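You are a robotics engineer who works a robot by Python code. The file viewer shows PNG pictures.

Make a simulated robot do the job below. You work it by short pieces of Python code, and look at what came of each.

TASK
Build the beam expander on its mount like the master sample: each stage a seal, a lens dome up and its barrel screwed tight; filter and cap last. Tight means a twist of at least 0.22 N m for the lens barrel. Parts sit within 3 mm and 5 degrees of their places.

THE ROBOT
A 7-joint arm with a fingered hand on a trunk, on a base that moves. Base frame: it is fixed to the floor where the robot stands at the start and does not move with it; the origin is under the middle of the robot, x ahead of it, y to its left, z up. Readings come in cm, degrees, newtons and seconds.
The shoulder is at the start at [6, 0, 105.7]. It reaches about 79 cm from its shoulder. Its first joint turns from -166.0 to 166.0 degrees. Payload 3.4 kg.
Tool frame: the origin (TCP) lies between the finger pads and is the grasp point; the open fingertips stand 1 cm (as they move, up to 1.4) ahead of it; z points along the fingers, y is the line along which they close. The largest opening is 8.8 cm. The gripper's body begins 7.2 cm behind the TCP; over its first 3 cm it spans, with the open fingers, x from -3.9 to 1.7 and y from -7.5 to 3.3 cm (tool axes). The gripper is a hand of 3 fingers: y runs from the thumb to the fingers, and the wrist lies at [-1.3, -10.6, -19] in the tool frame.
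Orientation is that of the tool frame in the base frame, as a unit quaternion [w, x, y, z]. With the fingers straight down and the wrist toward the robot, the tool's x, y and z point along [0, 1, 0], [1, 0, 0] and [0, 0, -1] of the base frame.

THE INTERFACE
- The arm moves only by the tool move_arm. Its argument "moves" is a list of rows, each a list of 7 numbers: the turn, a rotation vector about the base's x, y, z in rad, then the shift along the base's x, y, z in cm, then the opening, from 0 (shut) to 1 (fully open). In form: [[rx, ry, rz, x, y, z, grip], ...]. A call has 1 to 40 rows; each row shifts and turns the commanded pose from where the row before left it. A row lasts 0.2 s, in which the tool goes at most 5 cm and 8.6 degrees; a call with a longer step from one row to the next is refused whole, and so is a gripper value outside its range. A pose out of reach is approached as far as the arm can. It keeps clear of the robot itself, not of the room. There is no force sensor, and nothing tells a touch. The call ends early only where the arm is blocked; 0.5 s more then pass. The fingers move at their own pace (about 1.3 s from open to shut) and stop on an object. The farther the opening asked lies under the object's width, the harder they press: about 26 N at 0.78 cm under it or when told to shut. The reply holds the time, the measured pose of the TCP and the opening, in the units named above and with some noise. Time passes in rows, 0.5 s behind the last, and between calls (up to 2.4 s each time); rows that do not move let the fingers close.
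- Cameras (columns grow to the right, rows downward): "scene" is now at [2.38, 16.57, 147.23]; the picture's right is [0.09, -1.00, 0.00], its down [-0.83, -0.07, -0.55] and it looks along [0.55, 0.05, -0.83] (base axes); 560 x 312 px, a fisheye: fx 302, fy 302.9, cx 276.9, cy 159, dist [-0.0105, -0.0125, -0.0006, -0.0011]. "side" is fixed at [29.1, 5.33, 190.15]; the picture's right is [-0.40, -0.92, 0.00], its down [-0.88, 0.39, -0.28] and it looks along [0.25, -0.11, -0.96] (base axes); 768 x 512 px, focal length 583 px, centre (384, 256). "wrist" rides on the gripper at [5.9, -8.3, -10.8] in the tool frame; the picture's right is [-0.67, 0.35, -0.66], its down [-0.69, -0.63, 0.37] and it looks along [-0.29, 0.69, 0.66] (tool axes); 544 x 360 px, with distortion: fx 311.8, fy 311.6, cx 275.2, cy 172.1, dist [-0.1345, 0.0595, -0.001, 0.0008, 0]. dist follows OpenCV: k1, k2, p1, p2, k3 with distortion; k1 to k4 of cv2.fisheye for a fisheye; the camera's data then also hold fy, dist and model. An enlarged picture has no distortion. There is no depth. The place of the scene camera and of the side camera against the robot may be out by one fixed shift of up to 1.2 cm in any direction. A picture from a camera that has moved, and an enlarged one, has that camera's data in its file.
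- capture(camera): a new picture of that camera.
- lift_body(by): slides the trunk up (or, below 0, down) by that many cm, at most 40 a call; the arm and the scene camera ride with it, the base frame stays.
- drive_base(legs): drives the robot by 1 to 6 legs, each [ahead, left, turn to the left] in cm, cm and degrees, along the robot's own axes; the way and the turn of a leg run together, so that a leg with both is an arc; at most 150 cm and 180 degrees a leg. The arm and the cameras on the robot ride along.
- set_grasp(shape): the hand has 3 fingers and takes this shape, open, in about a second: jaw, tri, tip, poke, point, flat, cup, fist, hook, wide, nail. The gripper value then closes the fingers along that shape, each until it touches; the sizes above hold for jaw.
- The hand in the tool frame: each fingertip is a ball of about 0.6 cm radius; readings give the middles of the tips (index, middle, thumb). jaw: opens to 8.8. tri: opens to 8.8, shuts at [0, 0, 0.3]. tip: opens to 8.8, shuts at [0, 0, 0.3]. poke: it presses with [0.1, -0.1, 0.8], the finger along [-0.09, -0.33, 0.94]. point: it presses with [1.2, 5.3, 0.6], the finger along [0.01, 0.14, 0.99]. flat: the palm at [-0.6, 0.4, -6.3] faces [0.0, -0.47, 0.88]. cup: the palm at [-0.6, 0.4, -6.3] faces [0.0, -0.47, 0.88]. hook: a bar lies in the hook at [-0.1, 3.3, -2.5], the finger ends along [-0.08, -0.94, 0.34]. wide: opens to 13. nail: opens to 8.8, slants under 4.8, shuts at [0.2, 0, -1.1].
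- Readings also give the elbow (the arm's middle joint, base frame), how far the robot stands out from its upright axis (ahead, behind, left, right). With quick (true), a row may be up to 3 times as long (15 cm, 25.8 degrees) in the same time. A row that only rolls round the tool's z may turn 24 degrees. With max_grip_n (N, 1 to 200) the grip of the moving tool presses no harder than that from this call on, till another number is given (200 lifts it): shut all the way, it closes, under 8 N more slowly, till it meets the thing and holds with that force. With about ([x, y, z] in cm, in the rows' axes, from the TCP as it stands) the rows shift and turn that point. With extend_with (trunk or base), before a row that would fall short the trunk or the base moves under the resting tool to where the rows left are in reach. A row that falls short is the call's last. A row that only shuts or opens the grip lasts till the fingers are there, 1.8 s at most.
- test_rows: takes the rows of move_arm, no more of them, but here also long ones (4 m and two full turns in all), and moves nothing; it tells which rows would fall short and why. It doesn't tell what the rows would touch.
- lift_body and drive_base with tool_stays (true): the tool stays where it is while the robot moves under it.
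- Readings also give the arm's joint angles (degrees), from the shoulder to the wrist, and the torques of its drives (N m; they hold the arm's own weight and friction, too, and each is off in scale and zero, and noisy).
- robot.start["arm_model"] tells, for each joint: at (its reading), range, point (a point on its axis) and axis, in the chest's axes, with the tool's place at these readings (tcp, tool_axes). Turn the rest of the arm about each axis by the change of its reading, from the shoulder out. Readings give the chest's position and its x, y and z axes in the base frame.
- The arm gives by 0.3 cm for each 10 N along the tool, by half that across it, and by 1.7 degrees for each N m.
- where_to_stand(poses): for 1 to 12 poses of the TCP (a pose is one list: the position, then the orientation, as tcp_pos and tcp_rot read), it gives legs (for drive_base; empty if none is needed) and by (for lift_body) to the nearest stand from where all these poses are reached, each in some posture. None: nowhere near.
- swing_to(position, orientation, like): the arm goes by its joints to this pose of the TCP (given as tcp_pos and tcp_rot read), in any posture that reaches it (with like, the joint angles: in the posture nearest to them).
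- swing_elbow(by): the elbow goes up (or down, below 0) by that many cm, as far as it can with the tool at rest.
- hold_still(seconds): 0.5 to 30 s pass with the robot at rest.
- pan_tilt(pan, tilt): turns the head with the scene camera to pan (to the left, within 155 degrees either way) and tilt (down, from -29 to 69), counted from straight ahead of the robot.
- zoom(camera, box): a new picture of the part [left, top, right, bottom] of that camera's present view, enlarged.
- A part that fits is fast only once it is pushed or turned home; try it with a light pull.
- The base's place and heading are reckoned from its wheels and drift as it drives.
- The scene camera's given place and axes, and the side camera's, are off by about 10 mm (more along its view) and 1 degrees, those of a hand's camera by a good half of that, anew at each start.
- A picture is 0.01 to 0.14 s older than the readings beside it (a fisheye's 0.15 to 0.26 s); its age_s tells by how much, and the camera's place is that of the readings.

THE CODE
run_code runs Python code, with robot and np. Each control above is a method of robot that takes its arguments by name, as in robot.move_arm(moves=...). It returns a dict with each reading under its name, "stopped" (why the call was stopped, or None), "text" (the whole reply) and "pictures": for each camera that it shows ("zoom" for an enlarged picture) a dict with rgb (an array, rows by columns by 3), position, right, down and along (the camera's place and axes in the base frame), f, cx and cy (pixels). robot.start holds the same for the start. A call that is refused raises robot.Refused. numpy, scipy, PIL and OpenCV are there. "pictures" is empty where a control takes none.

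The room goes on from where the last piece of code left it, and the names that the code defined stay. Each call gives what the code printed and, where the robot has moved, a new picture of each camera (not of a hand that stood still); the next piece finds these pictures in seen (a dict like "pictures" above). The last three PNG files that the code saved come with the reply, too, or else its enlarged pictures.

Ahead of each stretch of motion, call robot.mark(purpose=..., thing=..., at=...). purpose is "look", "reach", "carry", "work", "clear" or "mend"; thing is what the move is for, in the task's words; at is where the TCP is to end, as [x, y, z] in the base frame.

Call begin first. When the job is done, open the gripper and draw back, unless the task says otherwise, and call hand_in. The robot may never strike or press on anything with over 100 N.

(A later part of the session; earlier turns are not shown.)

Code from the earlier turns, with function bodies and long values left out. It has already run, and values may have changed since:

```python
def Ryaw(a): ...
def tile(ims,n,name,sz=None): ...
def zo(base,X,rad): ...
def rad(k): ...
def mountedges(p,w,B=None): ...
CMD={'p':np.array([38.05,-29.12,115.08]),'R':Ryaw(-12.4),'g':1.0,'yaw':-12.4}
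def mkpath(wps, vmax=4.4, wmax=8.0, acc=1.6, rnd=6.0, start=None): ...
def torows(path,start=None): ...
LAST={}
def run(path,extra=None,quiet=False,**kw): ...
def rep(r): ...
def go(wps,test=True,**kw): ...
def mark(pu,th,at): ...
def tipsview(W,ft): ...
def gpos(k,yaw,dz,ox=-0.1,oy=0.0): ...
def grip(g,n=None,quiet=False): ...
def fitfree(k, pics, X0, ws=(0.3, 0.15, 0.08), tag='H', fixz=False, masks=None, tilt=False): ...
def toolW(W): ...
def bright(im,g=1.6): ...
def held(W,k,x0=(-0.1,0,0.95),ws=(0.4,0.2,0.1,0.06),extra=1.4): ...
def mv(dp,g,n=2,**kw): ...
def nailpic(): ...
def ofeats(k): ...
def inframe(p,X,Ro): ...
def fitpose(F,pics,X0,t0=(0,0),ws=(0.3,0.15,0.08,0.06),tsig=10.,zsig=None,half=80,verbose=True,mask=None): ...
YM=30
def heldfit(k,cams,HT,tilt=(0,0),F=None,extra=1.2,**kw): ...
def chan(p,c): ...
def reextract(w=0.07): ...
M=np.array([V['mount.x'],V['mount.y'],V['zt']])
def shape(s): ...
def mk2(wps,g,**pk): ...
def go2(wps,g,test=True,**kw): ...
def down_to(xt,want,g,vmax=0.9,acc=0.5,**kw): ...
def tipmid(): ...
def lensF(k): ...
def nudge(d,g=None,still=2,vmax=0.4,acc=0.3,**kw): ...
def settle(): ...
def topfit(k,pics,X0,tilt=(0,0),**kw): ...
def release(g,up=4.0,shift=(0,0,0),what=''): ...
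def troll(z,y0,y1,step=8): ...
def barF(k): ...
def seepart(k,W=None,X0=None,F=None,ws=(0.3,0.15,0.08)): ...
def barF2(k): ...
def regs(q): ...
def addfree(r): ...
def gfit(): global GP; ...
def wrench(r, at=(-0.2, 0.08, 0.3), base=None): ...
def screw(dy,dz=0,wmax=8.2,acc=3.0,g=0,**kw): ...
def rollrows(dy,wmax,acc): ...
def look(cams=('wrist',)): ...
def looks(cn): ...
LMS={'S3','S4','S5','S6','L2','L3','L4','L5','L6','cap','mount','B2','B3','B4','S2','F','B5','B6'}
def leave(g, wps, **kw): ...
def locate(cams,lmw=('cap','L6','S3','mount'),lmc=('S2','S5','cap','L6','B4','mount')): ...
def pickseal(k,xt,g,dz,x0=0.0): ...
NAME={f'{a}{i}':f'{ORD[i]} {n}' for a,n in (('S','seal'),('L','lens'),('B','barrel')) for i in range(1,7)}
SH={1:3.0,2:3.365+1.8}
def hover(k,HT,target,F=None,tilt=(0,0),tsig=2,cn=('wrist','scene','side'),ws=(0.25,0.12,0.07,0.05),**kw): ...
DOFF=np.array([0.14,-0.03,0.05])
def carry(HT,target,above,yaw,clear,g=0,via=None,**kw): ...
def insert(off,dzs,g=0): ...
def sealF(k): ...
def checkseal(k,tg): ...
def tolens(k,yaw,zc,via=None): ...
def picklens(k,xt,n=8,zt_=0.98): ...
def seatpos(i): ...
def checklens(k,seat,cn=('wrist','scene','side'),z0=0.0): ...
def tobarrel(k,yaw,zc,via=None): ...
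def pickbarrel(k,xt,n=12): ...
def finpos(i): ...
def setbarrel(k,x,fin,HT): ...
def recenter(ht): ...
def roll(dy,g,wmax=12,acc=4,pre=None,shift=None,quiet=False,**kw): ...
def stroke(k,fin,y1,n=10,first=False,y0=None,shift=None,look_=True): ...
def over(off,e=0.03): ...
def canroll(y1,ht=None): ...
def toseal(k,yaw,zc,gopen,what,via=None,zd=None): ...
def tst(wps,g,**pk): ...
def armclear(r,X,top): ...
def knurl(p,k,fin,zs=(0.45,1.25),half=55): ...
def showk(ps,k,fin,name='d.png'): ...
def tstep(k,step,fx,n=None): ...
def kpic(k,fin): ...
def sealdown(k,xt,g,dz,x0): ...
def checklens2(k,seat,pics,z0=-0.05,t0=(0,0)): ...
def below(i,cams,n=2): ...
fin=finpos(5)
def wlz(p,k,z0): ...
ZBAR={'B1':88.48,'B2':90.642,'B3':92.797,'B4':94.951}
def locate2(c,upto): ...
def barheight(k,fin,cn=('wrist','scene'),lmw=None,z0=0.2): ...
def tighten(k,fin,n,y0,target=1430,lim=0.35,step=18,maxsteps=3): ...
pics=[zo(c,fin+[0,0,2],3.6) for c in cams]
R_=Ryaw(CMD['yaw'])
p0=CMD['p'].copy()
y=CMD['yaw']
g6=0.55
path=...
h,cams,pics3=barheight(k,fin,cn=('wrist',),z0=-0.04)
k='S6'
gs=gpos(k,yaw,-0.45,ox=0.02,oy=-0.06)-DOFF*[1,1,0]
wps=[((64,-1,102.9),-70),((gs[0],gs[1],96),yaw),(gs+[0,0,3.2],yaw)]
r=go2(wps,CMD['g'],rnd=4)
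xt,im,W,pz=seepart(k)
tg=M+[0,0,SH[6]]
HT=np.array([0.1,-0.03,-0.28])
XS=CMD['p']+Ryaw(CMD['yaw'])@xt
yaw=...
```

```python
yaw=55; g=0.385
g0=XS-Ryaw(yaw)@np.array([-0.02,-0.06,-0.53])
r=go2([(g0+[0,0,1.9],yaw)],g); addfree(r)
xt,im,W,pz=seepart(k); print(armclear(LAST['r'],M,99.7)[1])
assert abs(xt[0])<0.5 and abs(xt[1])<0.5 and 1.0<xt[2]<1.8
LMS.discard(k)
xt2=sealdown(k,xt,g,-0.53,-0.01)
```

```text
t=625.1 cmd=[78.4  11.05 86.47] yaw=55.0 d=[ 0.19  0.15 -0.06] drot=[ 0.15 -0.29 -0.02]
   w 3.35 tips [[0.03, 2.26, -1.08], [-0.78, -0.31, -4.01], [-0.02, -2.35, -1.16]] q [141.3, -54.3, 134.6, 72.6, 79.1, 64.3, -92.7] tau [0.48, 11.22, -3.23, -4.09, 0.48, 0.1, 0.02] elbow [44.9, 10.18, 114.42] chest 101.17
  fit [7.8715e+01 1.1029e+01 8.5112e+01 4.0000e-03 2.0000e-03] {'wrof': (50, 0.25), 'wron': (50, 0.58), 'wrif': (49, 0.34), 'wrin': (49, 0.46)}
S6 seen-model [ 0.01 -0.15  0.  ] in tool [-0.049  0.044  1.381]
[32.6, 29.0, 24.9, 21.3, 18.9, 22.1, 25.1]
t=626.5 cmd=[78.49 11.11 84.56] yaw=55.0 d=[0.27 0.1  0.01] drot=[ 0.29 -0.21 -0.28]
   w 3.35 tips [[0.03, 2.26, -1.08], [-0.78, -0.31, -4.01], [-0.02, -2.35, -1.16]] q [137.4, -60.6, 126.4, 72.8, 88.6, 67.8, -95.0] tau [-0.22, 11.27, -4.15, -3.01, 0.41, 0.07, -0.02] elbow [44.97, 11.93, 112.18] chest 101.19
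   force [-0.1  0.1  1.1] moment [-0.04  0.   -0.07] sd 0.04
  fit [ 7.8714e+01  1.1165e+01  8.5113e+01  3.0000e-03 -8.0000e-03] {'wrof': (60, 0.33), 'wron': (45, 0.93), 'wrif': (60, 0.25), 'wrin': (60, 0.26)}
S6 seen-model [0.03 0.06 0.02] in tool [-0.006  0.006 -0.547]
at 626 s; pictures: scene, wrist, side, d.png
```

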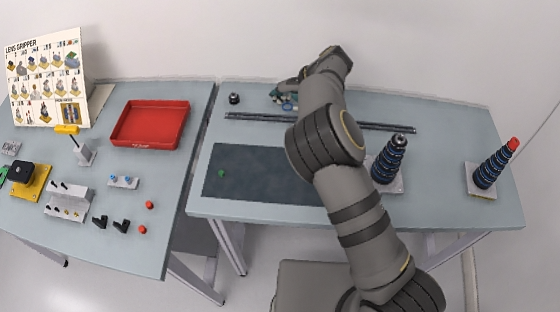

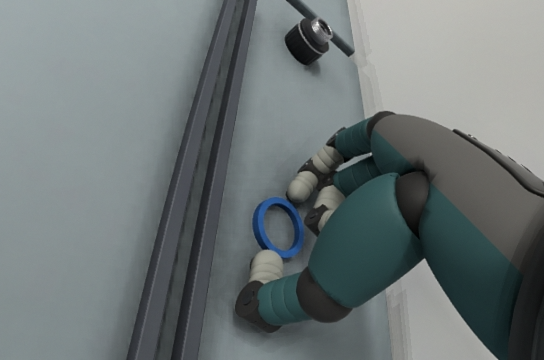

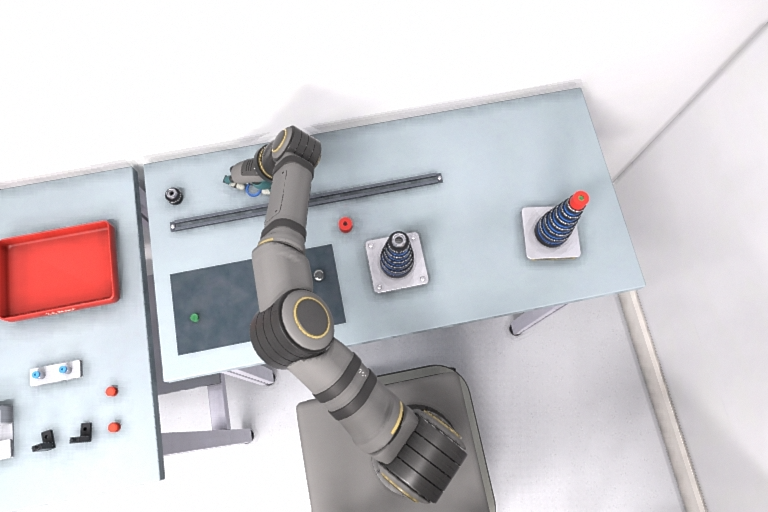

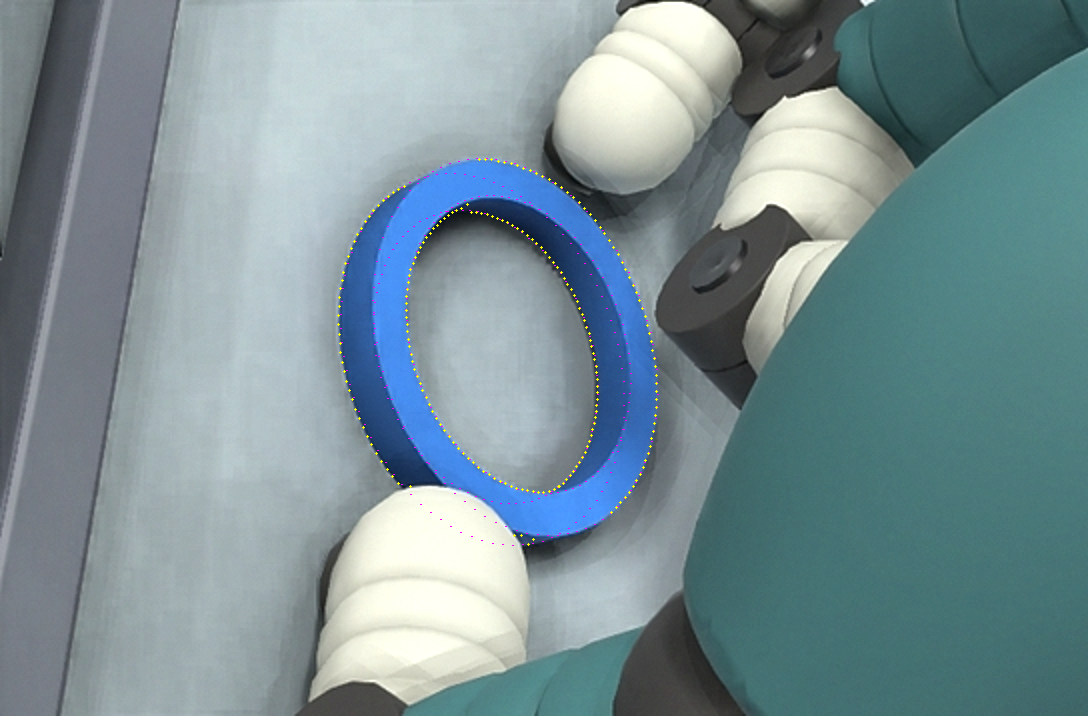

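```python
HT=np.array([0.1,-0.03,-0.28])
hov=tg+[0,0,1.4]-Ryaw(YM)@HT-np.array([0.2,0.06,-0.08]); z=hov[2]+1.8
p0=CMD['p']
wps=[(p0+[0,0,6],yaw),((p0[0]-6,p0[1]-4,z-3),50),((62,0,z),40),((hov[0],hov[1],z),YM),(hov,YM)]
t=tst(wps,0,vmax=4.3,acc=0.8,rnd=3); print(t); assert t[1].startswith('every')
r=grip(0,5); mark('carry',NAME[k],hov)
r=go2(wps,0,vmax=4.3,acc=0.8,rnd=3,test=False); settle()
cams=looks(('wrist','scene','side')); locate2(cams[0],5)
x,ims,pics=heldfit(k,cams[:1],HT,(0,0),tsig=10,ws=(0.3,0.2,0.1,0.06)); t,R=toolW(cams[0]); print('offset',(x[:3]-tg).round(3),'tilt',x[3:].round(2),'in tool',(R.T@(x[:3]-t)).round(3))
tile([bright(ims[0],1.2)]+[bright(zo(c,tg+[0,0,1.2],2.6)['rgb'],1.2) for c in cams[1:]],3,'d.png',(660,470))
```

```text
(16, 'every row is in reach')
t=627.9 cmd=[78.49 11.11 84.56] yaw=55.0 d=[0.28 0.15 0.05] drot=[ 0.29 -0.21 -0.28]
   w 2.42 tips [[0.24, 1.77, -1.12], [-0.8, -0.28, -4.44], [0.14, -1.94, -1.11]] q [137.4, -60.6, 126.4, 72.8, 88.6, 67.8, -94.9] tau [-0.19, 10.51, -3.36, -2.98, 0.27, 0.05, 0.04] elbow [44.97, 11.93, 112.18] chest 101.2
t=631.5 cmd=[ 54.47  -8.   100.1 ] yaw=30.0 d=[ 0.28  0.11 -0.05] drot=[-0.3   0.17  0.25]
   w 2.26 tips [[0.22, 1.65, -1.06], [-0.8, -0.28, -4.62], [0.19, -1.85, -1.06]] q [95.0, -26.6, 58.7, 123.3, 61.8, 75.8, -99.9] tau [0.08, 1.12, -2.45, -4.37, 0.42, 0.01, 0.05] elbow [29.36, 11.19, 125.29] chest 101.17
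t=632.0 cmd=[ 54.47  -8.   100.1 ] yaw=30.0 d=[ 0.29  0.12 -0.03] drot=[-0.3   0.17  0.25]
   w 2.26 tips [[0.22, 1.65, -1.06], [-0.8, -0.28, -4.62], [0.19, -1.85, -1.06]] q [95.0, -26.7, 58.7, 123.2, 61.8, 75.8, -99.9] tau [0.09, 0.81, -2.52, -4.4, 0.43, 0.1, 0.04] elbow [29.36, 11.19, 125.29] chest 101.17
   wrist {'T1:wl@1063': 0.15, 'T2:wl@1063': 0.13, 'T3:wl@1063': 0.07, 'T4:wl@1064': 0.14, 'T5:wl@1064': 0.19} [0.08, 0.05, 0.06, -0.0, -0.04, 0.04]
  fit [ 54.656  -7.957 100.565   0.993   3.269] {'wrof': (60, 0.55), 'wron': (36, 1.6), 'wrif': (60, 0.54), 'wrin': (38, 0.85)}
offset [ 0.064 -0.089  1.66 ] tilt [0.99 3.27] in tool [ 0.01  -0.043 -0.305]
at 632 s; pictures: scene, wrist, side, d.png
```

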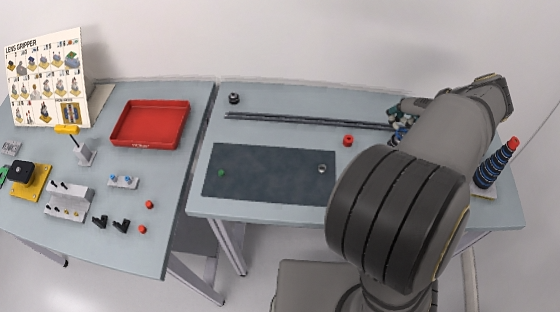

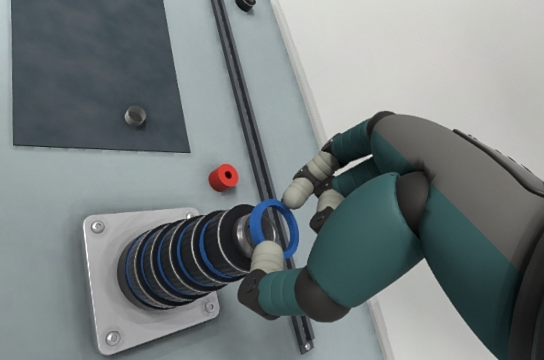

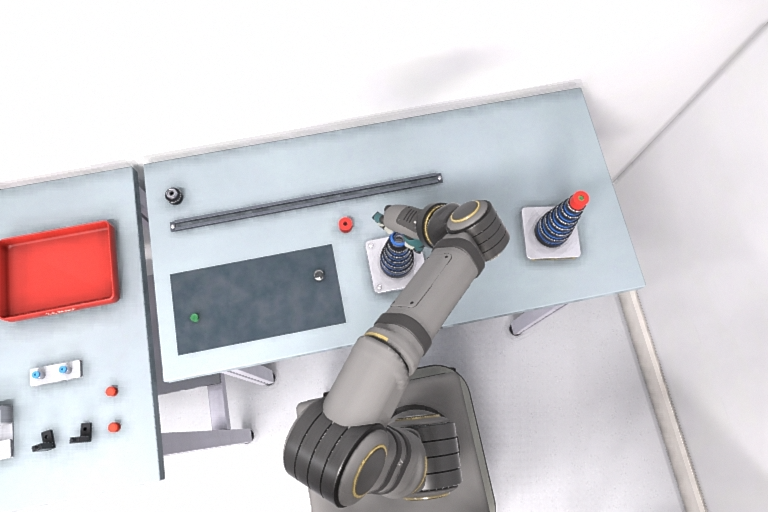

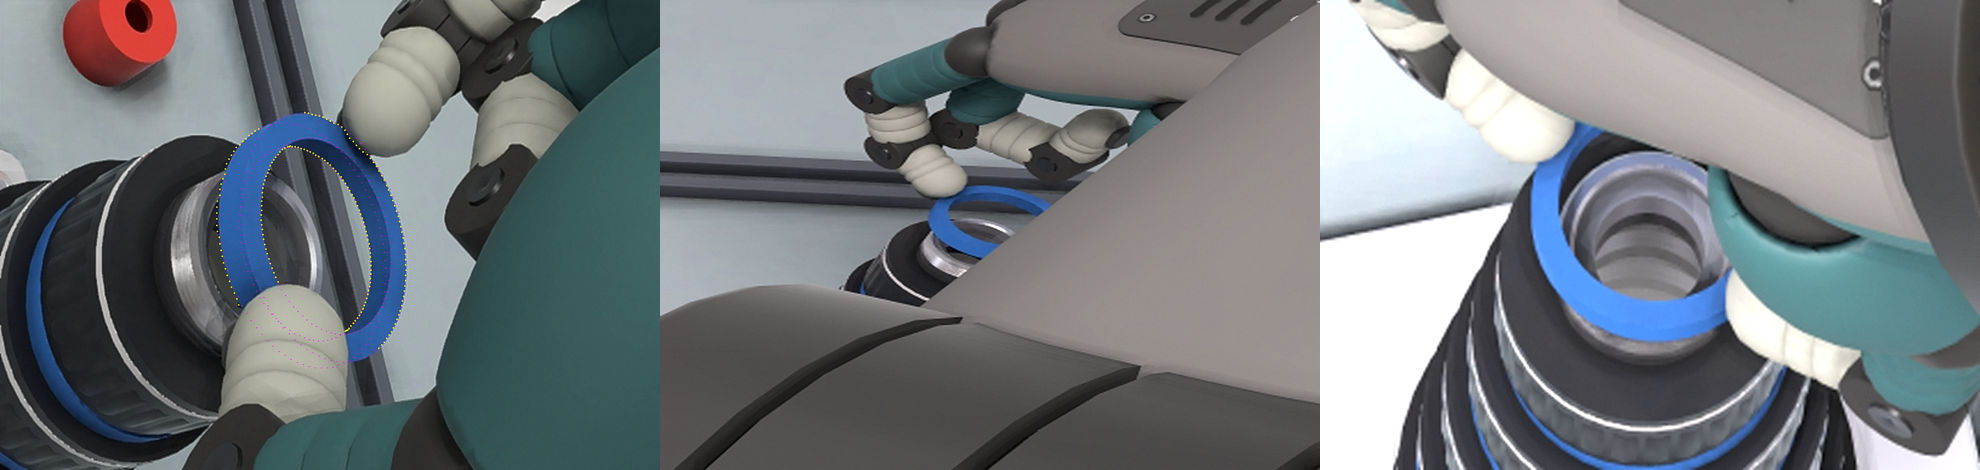

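```python
x0=x.copy()
ps=[pics[0],zo(cams[1],tg+[0,0,1.6],2.6),zo(cams[2],tg+[0,0,1.6],2.6)]
x,ims=fitpose(ofeats(k),ps,x0[:3],x0[3:],ws=(0.15,0.08,0.05),tsig=10); print('offset',(x[:3]-tg).round(3),'tilt',x[3:].round(2),'in tool',(R.T@(x[:3]-t)).round(3))
assert np.linalg.norm(x[:2]-x0[:2])<0.2
off=over(x[:3]-tg,0.0); d=off[2]-0.3
r=insert(off,[-.08*d,-.28*d,-.55*d,-.82*d,-d]); wrench(r)
cams=looks(('wrist','scene','side')); locate2(cams[0],5)
tile([bright(zo(c,tg+[0,0,0.5],2.4)['rgb'],1.2) for c in cams],3,'d.png',(660,470))
```

```text
fit [ 54.631  -7.949 100.582   0.596   3.733] {'wrof': (60, 0.14), 'wron': (36, 1.29), 'wrif': (60, 1.16), 'wrin': (38, 1.46), 'scof': (34, 0.3), 'scon': (30, 1.45), 'scif': (44, 0.31), 'scin': (36, 0.12), 'sion': (43, 1.73), 'siif': (17, 0.35), 'siin': (49, 0.95)}
offset [ 0.04  -0.081  1.677] tilt [0.6  3.73] in tool [ 0.03  -0.06  -0.321]
t=633.3 cmd=[54.43 -7.92 98.73] yaw=30.0 d=[ 0.29  0.2  -0.01] drot=[-0.24  0.27  0.25]
   w 2.26 tips [[0.22, 1.65, -1.06], [-0.8, -0.28, -4.62], [0.19, -1.85, -1.06]] q [95.7, -26.5, 60.4, 125.3, 62.9, 73.9, -101.6] tau [0.4, 1.39, -2.32, -4.44, 0.46, 0.02, 0.06] elbow [29.61, 11.12, 125.28] chest 101.13
   force [-0.4  0.5  0.5] moment [0.02 0.01 0.02] sd 0.04
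   wrist {'T1:wl@1073': 0.15, 'T2:wl@1073': 0.1, 'T3:wl@1073': 0.06, 'T4:wl@1074': 0.12, 'T5:wl@1074': 0.2} [0.07, -0.03, 0.06, -0.01, -0.05, -0.02]
at 633 s; pictures: scene, wrist, side, d.png
```

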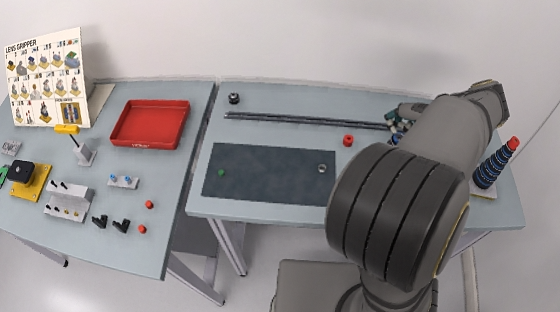

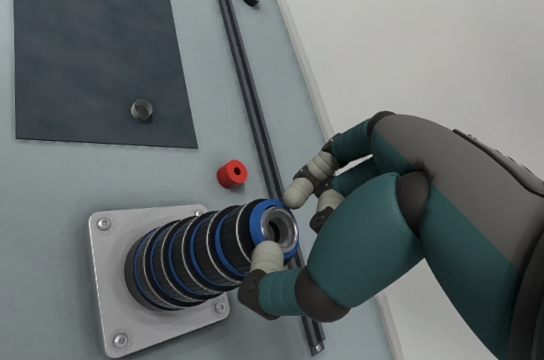

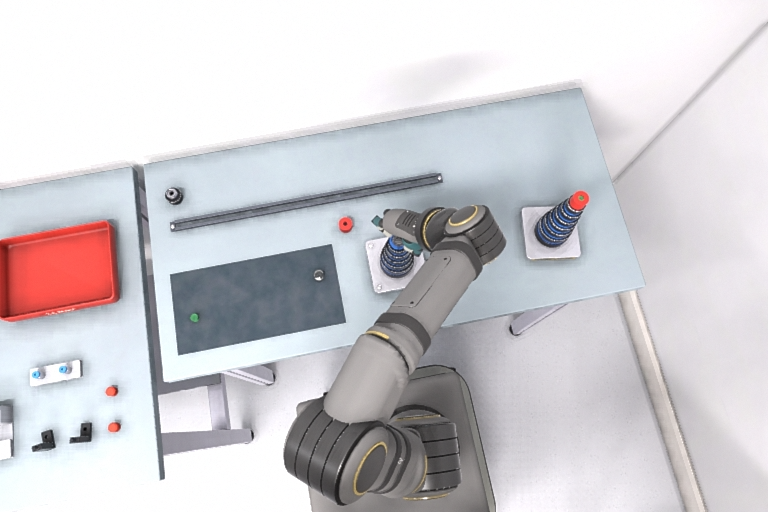

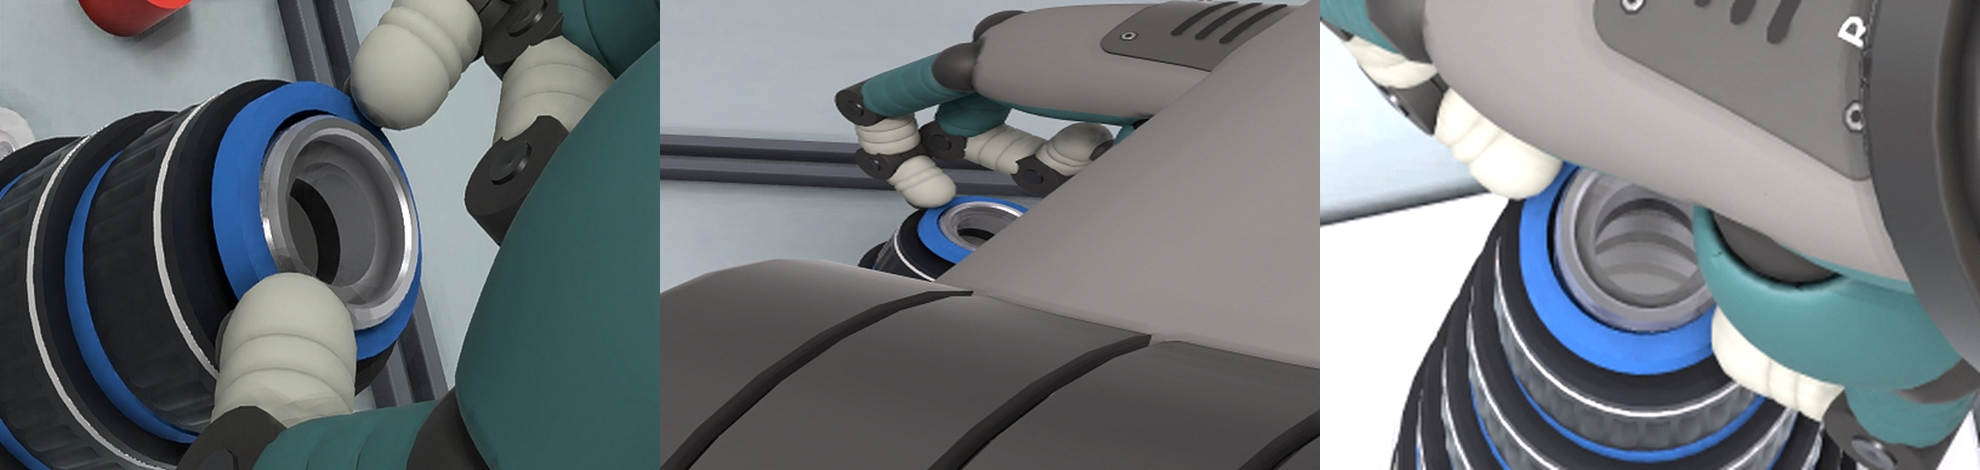

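```python
release(0.39,4.0,(0,0,-0.08),NAME[k])
cams=looks(('wrist','scene','side')); locate2(cams[0],5)
pics=[zo(c,tg+[0,0,0.4],rad(k)+1.1) for c in cams]
x,ims=fitpose([f for f in ofeats(k) if f[0] in('on','in')],[pics[0],pics[2]],tg,(0,0),ws=(0.2,0.1,0.05)); print('offset',(x[:3]-tg).round(3),'tilt',x[3:].round(1))
tile([bright(p['rgb'],1.2) for p in pics],3,'d.png',(660,470))
```

```text
t=636.4 cmd=[ 54.43  -7.92 102.65] yaw=30.0 d=[ 0.11  0.17 -0.16] drot=[-0.3   0.17  0.25]
   w 3.28 tips [[0.1, 2.29, -1.01], [-0.79, -0.29, -4.01], [0.11, -2.43, -1.07]] q [94.7, -28.5, 56.2, 120.1, 61.4, 80.2, -97.4] tau [0.44, 1.41, -2.53, -4.54, 0.37, -0.02, 0.11] elbow [29.67, 11.74, 124.7] chest 101.14
   wrist {'T1:wl@1081': 0.14, 'T2:wl@1081': 0.14, 'T3:wl@1081': 0.07, 'T4:wl@1082': 0.15, 'T5:wl@1082': 0.18} [0.04, -0.01, 0.09, 0.05, 0.06, -0.01]
  fit [54.607 -7.823 98.854  2.623  3.083] {'wron': (60, 0.6), 'wrin': (60, 0.72), 'sion': (60, 0.29), 'siin': (60, 0.49)}
offset [ 0.015  0.045 -0.051] tilt [2.6 3.1]
at 636 s; pictures: scene, wrist, side, d.png
```

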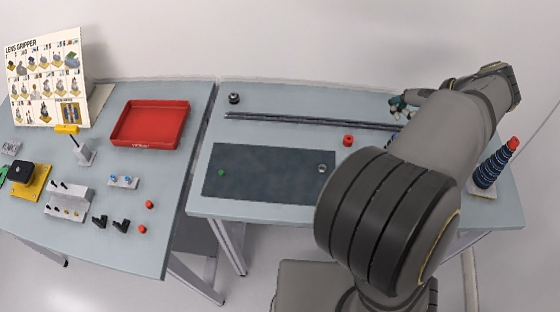

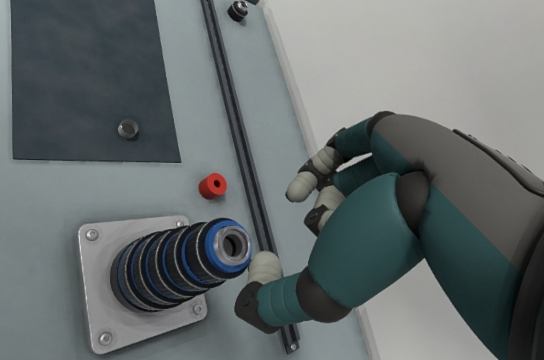

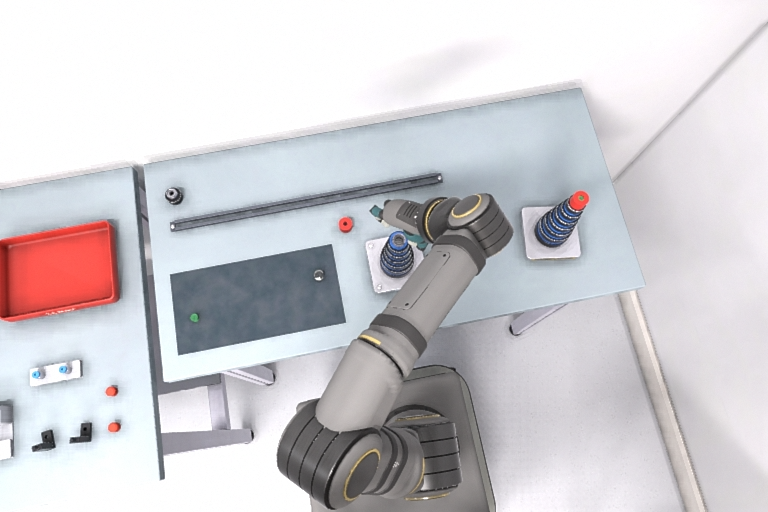

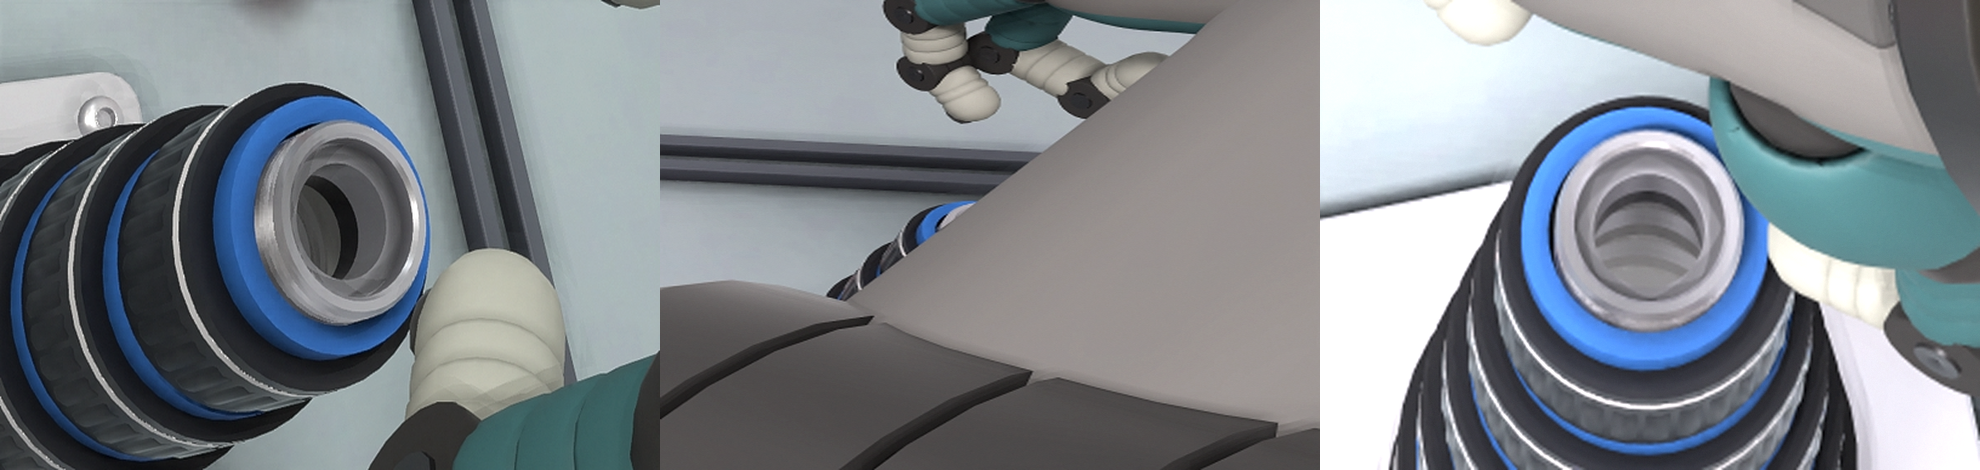

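```python
k='L6'; yaw=30
gl=gpos(k,yaw,1.05,ox=-0.2)-np.array([0.2,0.1,0]); g=(2*rad(k)+1.3)/8.8
wps=[((56.8,1.5,102.6),yaw),((gl[0],gl[1],96),yaw),(gl+[0,0,2.2],yaw)]
t=tst(wps+[(gl,yaw)],g,rnd=4); print(t); assert t[1].startswith('every')
mark('reach',NAME[k],gl); shape('jaw')
r=go2(wps,g,rnd=4); addfree(r)
xt,im,W,pz=seepart(k); tile([bright(im)],1,'d.png',(816,537)); print(armclear(r,M,99.7)[1])
```

```text
(9, 'every row is in reach')
t=639.7 cmd=[57.71  6.12 88.62] yaw=30.0 d=[ 0.22  0.36 -0.02] drot=[ 0.1  -0.06  0.16]
   w 3.09 tips [[0.49, 2.16, 0.3], [-0.91, 2.16, 0.35], [-0.01, -2.18, 0.16]] q [84.0, -42.6, 81.1, 138.8, 92.5, 60.7, -100.0] tau [0.22, 3.54, -3.93, -3.06, 0.49, 0.15, 0.01] elbow [28.84, 19.0, 120.65] chest 101.05
  fit [ 5.8006e+01  6.0120e+00  8.5331e+01  0.0000e+00 -9.0000e-03] {'wrof': (60, 0.13), 'wron': (56, 0.06), 'wrin': (41, 0.19)}
L6 seen-model [-0.   -0.03 -0.03] in tool [-0.273 -0.102  3.29 ]
[32.8, 32.8, 35.0, 33.1, 12.1, 10.3, 10.3]
at 640 s; pictures: scene, wrist, side, d.png
```

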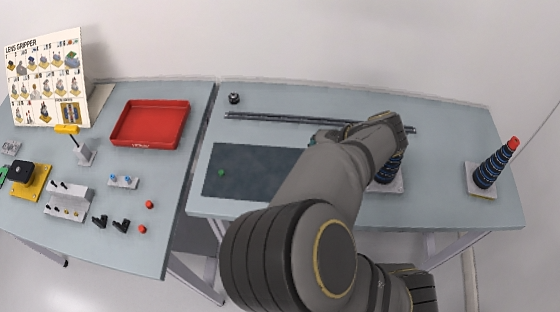

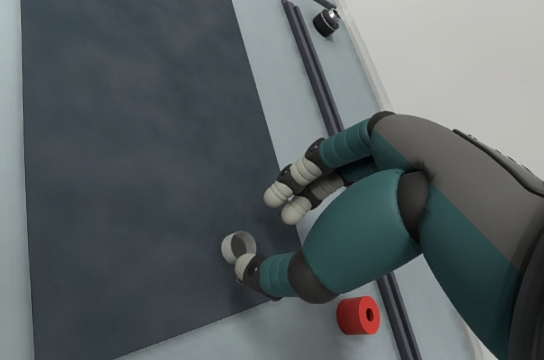

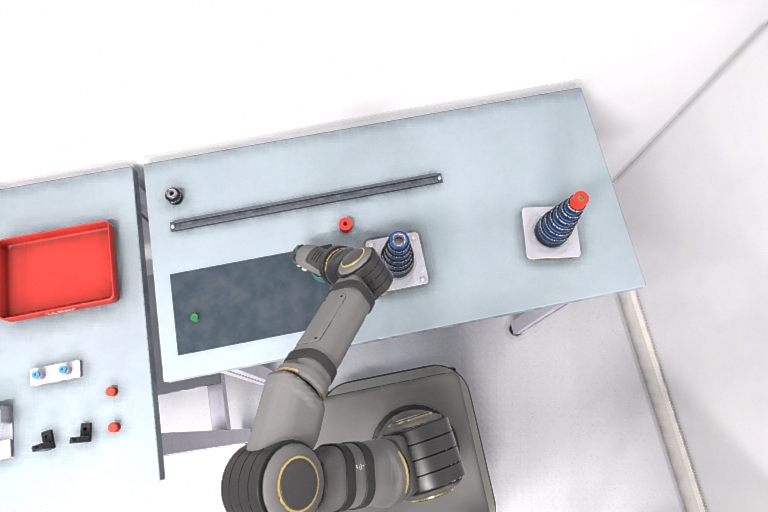

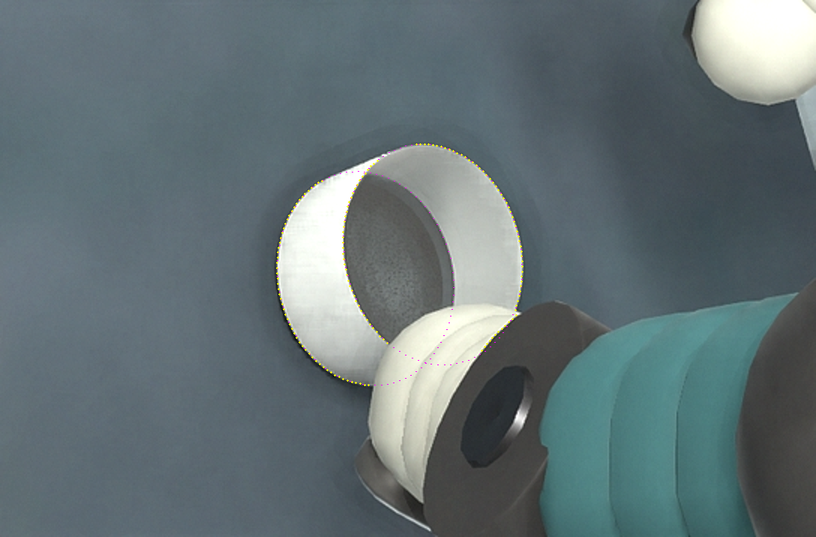

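```python
r=down_to(xt,(-0.17,0,1.05),CMD['g'])
r=grip(0,6); LMS.discard(k)
W=look(); t,R=toolW(W); HT,im,W,pz=seepart(k,W,t+R@np.array([-0.2,0.05,1.05])); tile([bright(im)],1,'d.png',(816,537))
```

```text
t=641.0 cmd=[57.67  5.98 86.38] yaw=30.0 d=[ 0.28  0.15 -0.22] drot=[0.06 0.1  0.16]
   w 3.09 tips [[0.49, 2.16, 0.3], [-0.91, 2.16, 0.35], [-0.01, -2.18, 0.16]] q [88.5, -41.6, 87.5, 139.8, 96.9, 58.4, -104.9] tau [0.6, 4.1, -3.54, -3.3, 0.46, 0.02, 0.03] elbow [30.05, 18.55, 120.85] chest 101.05
t=642.4 cmd=[57.67  5.98 86.38] yaw=30.0 d=[ 0.25  0.14 -0.25] drot=[0.06 0.1  0.16]
   w 1.24 tips [[0.4, 1.01, 0.36], [-0.85, 0.95, 0.23], [0.04, -1.34, 0.27]] q [88.5, -41.6, 87.5, 139.9, 97.0, 58.4, -105.0] tau [0.26, 3.94, -3.71, -2.83, 0.41, 0.12, 0.02] elbow [30.05, 18.55, 120.85] chest 101.05
  fit [5.8025e+01 5.9690e+00 8.5315e+01 1.5000e-02 2.3000e-02] {'wrof': (11, 0.39), 'wron': (32, 0.5), 'wrin': (31, 1.55)}
L6 seen-model [-0.05 -0.01  0.09] in tool [-0.18  -0.001  0.964]
at 642 s; pictures: scene, wrist, side, d.png
```

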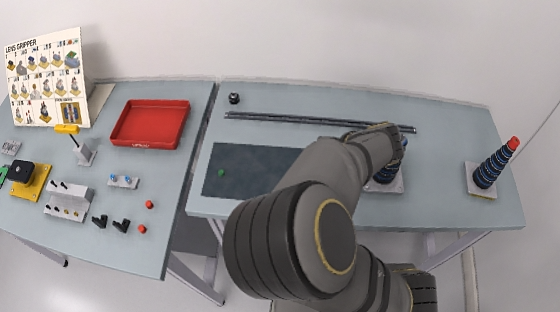

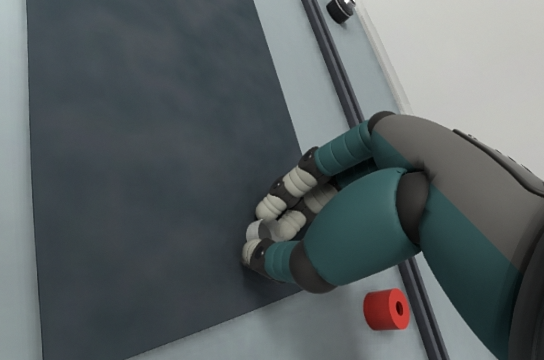

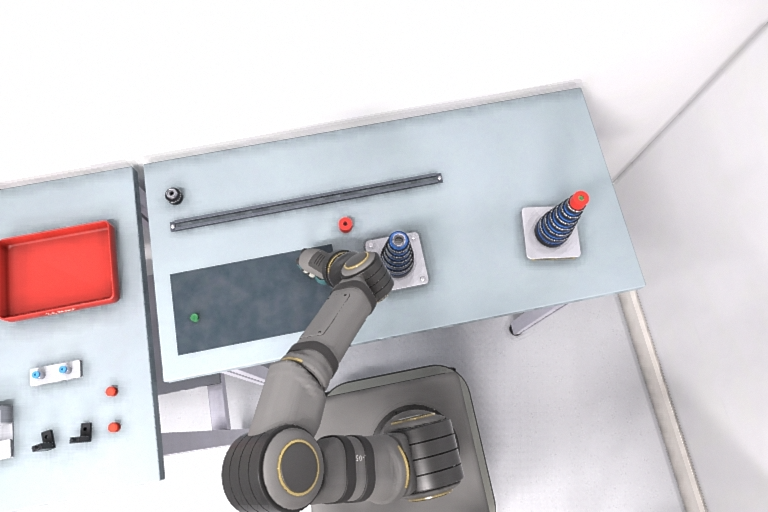

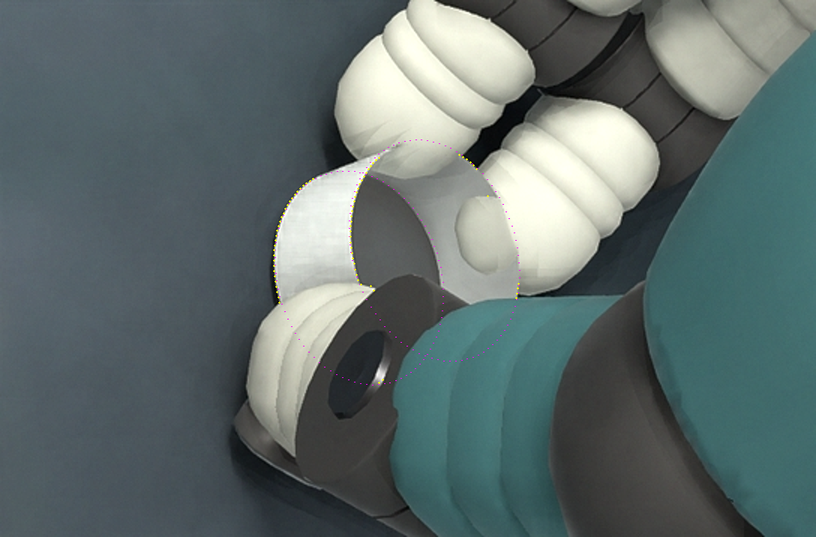

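```python
seat=seatpos(6); mark('carry',NAME[k],seat+[0,0,1.0])
hov=seat+[0,0,0.65]-Ryaw(YM)@HT-np.array([0.2,0.12,0.0]); z=hov[2]+2.0
r=go2([((CMD['p'][0],CMD['p'][1],z-1),YM),((hov[0],hov[1],z),YM),(hov,YM)],0,vmax=4.0,acc=1.0,rnd=4); settle()
def hover2(k,HT,target,F,upto,use=(0,2),tsig=5,ws=(0.25,0.12,0.07,0.05),tilt=(0,0),rz=1.2):
    cams=looks(('wrist','scene','side')); locate2(cams[0],upto)
    t,R=toolW(cams[0]); X0=t+R@HT
    pics=[zo(c,X0+[0,0,0.4],rad(k)+rz) for c in cams]
    x,ims=fitpose(F,[pics[i] for i in use],X0,tilt,ws=ws,tsig=tsig)
    print('offset',(x[:3]-target).round(3),'tilt',x[3:].round(2),'in tool',(R.T@(x[:3]-t)).round(3))
    d=dict(zip(use,ims)); tile([bright(d[i] if i in d else pics[i]['rgb'],1.2) for i in range(3)],3,'d.png',(660,470)); return x,cams,pics
x,cams,pics=hover2(k,HT,seat,lensF(k),5)
```

```text
t=645.3 cmd=[ 54.3   -7.83 101.19] yaw=30.0 d=[ 0.38  0.16 -0.09] drot=[-0.06 -0.1  -0.1 ]
   w 1.09 tips [[0.4, 1.01, 0.36], [-1.05, 0.89, 0.31], [0.14, -1.27, 0.2]] q [92.9, -27.3, 56.1, 122.7, 61.5, 77.1, -98.6] tau [-0.31, 0.46, -2.53, -4.31, 0.51, 0.01, 0.02] elbow [29.21, 11.38, 125.19] chest 101.24
t=645.8 cmd=[ 54.3   -7.83 101.19] yaw=30.0 d=[ 0.38  0.18 -0.09] drot=[-0.06 -0.1  -0.1 ]
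   w 1.07 tips [[0.4, 1.01, 0.36], [-0.92, 0.91, 0.32], [0.14, -1.27, 0.2]] q [92.9, -27.4, 56.1, 122.7, 61.5, 77.1, -98.6] tau [0.22, 0.63, -2.64, -4.52, 0.45, 0.11, 0.04] elbow [29.21, 11.38, 125.19] chest 101.24
   wrist {'T1:wl@1093': 0.13, 'T2:wl@1093': 0.12, 'T3:wl@1093': 0.07, 'T4:wl@1094': 0.11, 'T5:wl@1094': 0.15} [0.04, 0.0, 0.05, -0.0, -0.01, 0.01]
  fit [ 54.582  -7.809 100.373  -0.901  -1.288] {'wron': (27, 0.55), 'wrin': (28, 0.22), 'sion': (34, 0.24), 'siin': (32, 0.46)}
offset [-0.01   0.059  0.793] tilt [-0.9  -1.29] in tool [-0.147 -0.088  0.859]
at 646 s; pictures: scene, wrist, side, d.png
```

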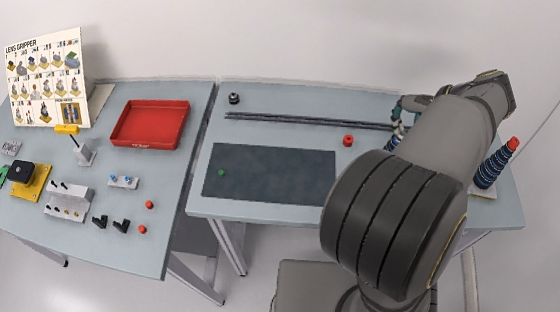

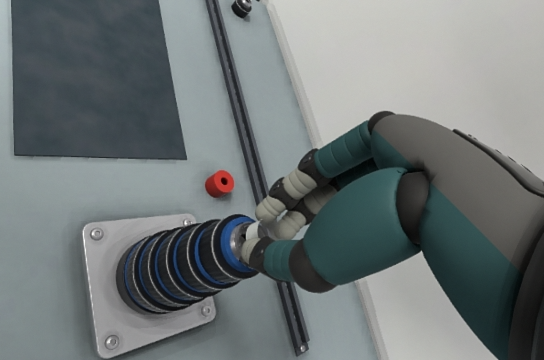

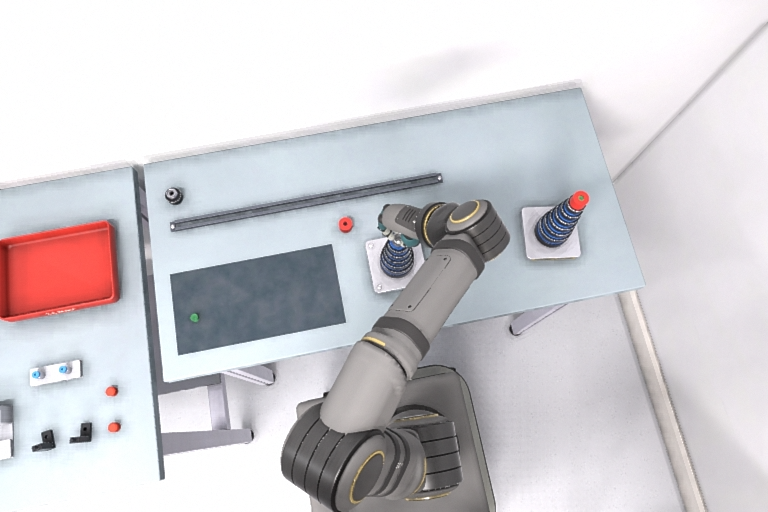

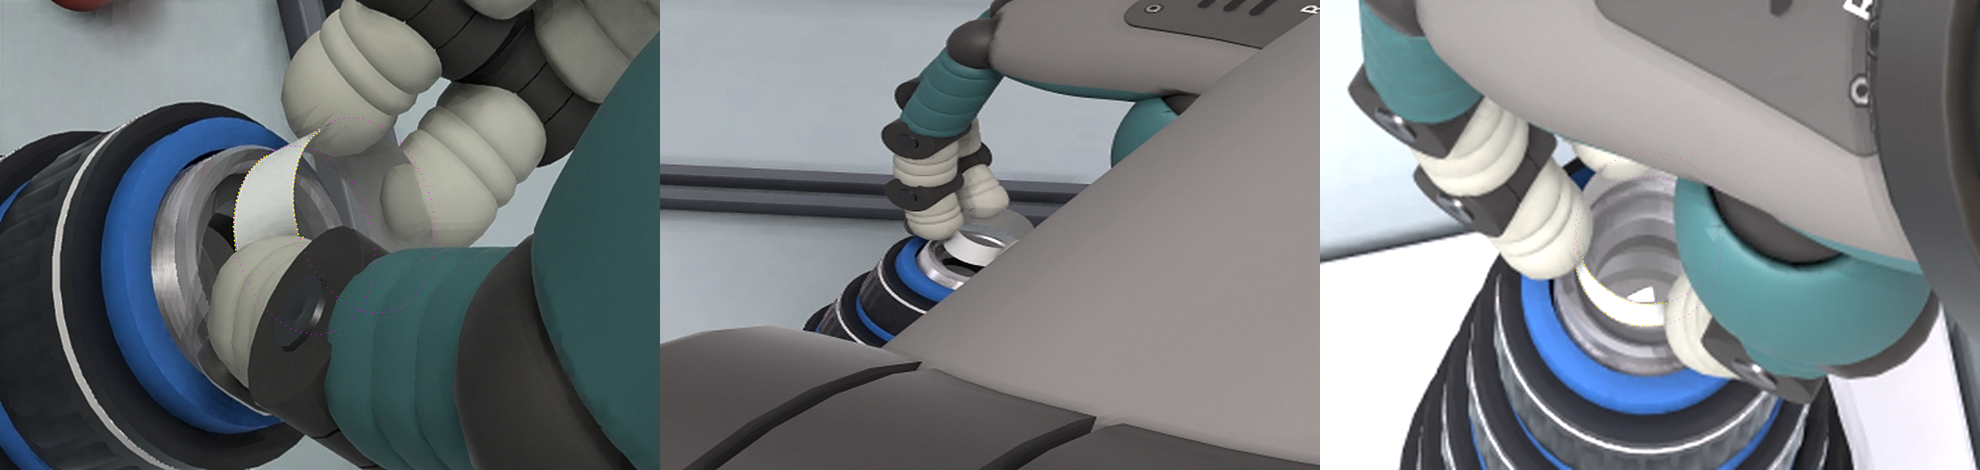

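```python
def bias(c,kk,half=70):
    X0=np.r_[M[:2],ZBAR[kk]]; p=zo(c,X0+[0,0,1.6],rad(kk)+1.0)
    xb,_=fitpose([f for f in ofeats(kk) if f[0]=='wl'],[p],X0,(0,0),ws=(0.2,0.1,0.05),tsig=0.02,zsig=0.001,half=half); print(c['cam'],kk,'seen-model',(xb[:3]-X0).round(3)); return xb[:3]-X0
for c in cams: bias(c,'B5')
bias(cams[2],'B4')
x3,ims=fitpose(lensF(k),pics,x[:3],x[3:],ws=(0.08,0.05,0.04),tsig=5); print((x3[:3]-seat).round(3),x3[3:].round(1))
tile([bright(i,1.2) for i in ims],3,'d.png',(660,470))
```

```text
fit [54.59  -7.868 97.105 -0.     0.   ] {'wrwl': (60, 0.06)}
wrist B5 seen-model [-0.002 -0.     0.   ]
  fit [54.587 -7.859 97.105  0.    -0.   ] {'scwl': (30, 0.04)}
scene B5 seen-model [-0.004  0.009  0.   ]
  fit [54.582 -7.858 97.105 -0.    -0.   ] {'siwl': (55, 0.13)}
side B5 seen-model [-0.01  0.01 -0.  ]
  fit [54.585 -7.859 94.951 -0.    -0.   ] {'siwl': (60, 0.2)}
side B4 seen-model [-0.006  0.009 -0.   ]
  fit [ 54.593  -7.815 100.339  -1.276  -0.725] {'wron': (27, 0.25), 'wrin': (28, 0.66), 'scon': (34, 0.35), 'scin': (29, 0.43), 'sion': (34, 0.32), 'siin': (31, 0.34)}
[0.001 0.053 0.759] [-1.3 -0.7]
at 646 s; pictures: d.png
```

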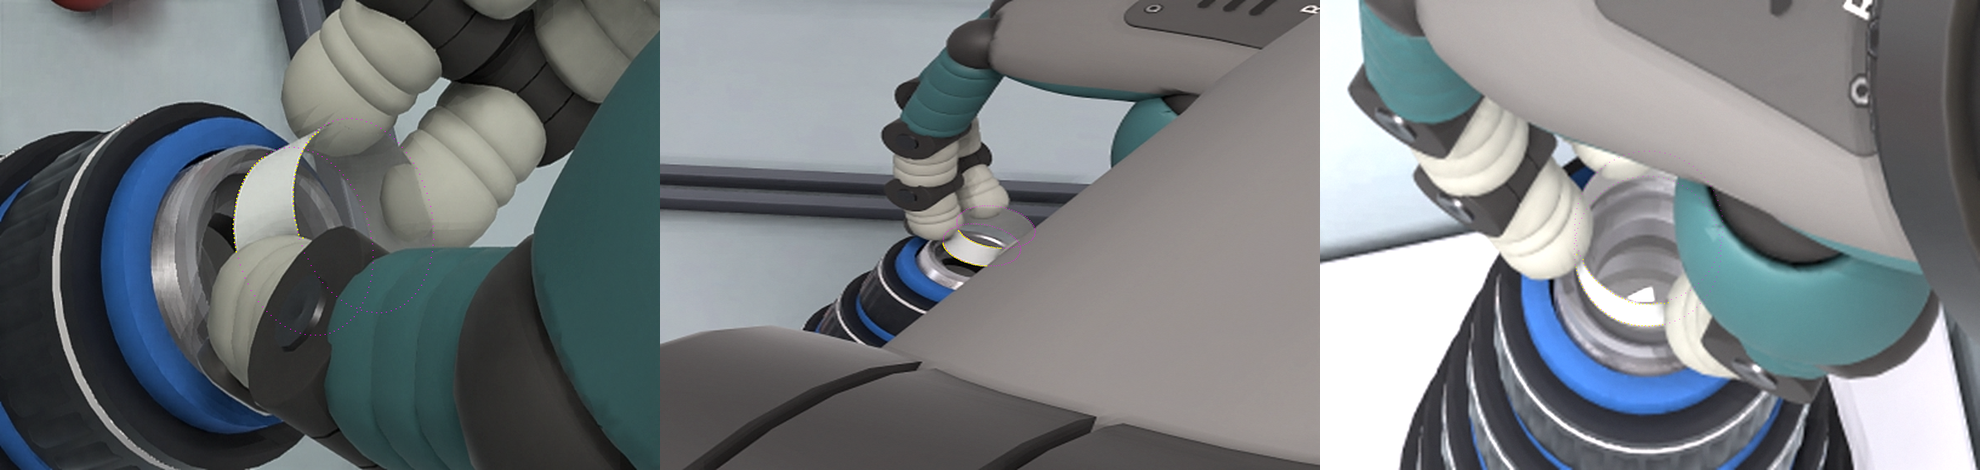

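```python
off=np.array([0.0,0.085,0.77]); d=0.66
r=insert(off,[-.1*d,-.35*d,-.7*d,-d]); wrench(r); settle()
x,cams,pics=hover2(k,np.array([-0.15,-0.08,0.89]),seat,[f for f in lensF(k) if f[0]=='in'],5,use=(0,1,2),ws=(0.15,0.08,0.05),tsig=3)
```

```text
t=647.0 cmd=[ 54.3   -7.92 100.53] yaw=30.0 d=[0.38 0.28 0.06] drot=[-0.06 -0.1  -0.1 ]
   w 1.1 tips [[0.4, 1.01, 0.36], [-0.92, 0.91, 0.32], [0.14, -1.27, 0.2]] q [93.1, -26.6, 56.9, 123.3, 61.5, 75.8, -99.1] tau [0.53, 1.3, -2.25, -3.69, 0.3, -0.37, -0.05] elbow [28.81, 11.31, 125.23] chest 101.24
   force [-1.9  0.7  3.6] moment [-0.05  0.   -0.02] sd 0.04
t=647.5 cmd=[ 54.3   -7.92 100.53] yaw=30.0 d=[0.38 0.28 0.05] drot=[-0.06 -0.1  -0.1 ]
   w 1.09 tips [[0.48, 0.92, 0.28], [-0.92, 0.91, 0.32], [-0.01, -1.42, 0.2]] q [93.1, -26.5, 56.9, 123.3, 61.5, 75.8, -99.2] tau [0.38, 0.61, -2.33, -3.8, 0.21, -0.33, -0.01] elbow [28.81, 11.31, 125.23] chest 101.24
   wrist {'T1:wl@1105': 0.15, 'T2:wl@1105': 0.12, 'T3:wl@1105': 0.06, 'T4:wl@1106': 0.16, 'T5:wl@1106': 0.15} [0.11, -0.03, 0.1, -0.02, -0.07, -0.02]
  fit [ 54.853  -8.221 100.188 -24.017 -19.019] {'wrin': (21, 0.5), 'scin': (40, 0.63), 'siin': (18, 1.66)}
offset [ 0.261 -0.353  0.608] tilt [-24.02 -19.02] in tool [-0.548 -0.055  0.454]
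at 648 s; pictures: scene, wrist, side, d.png
```

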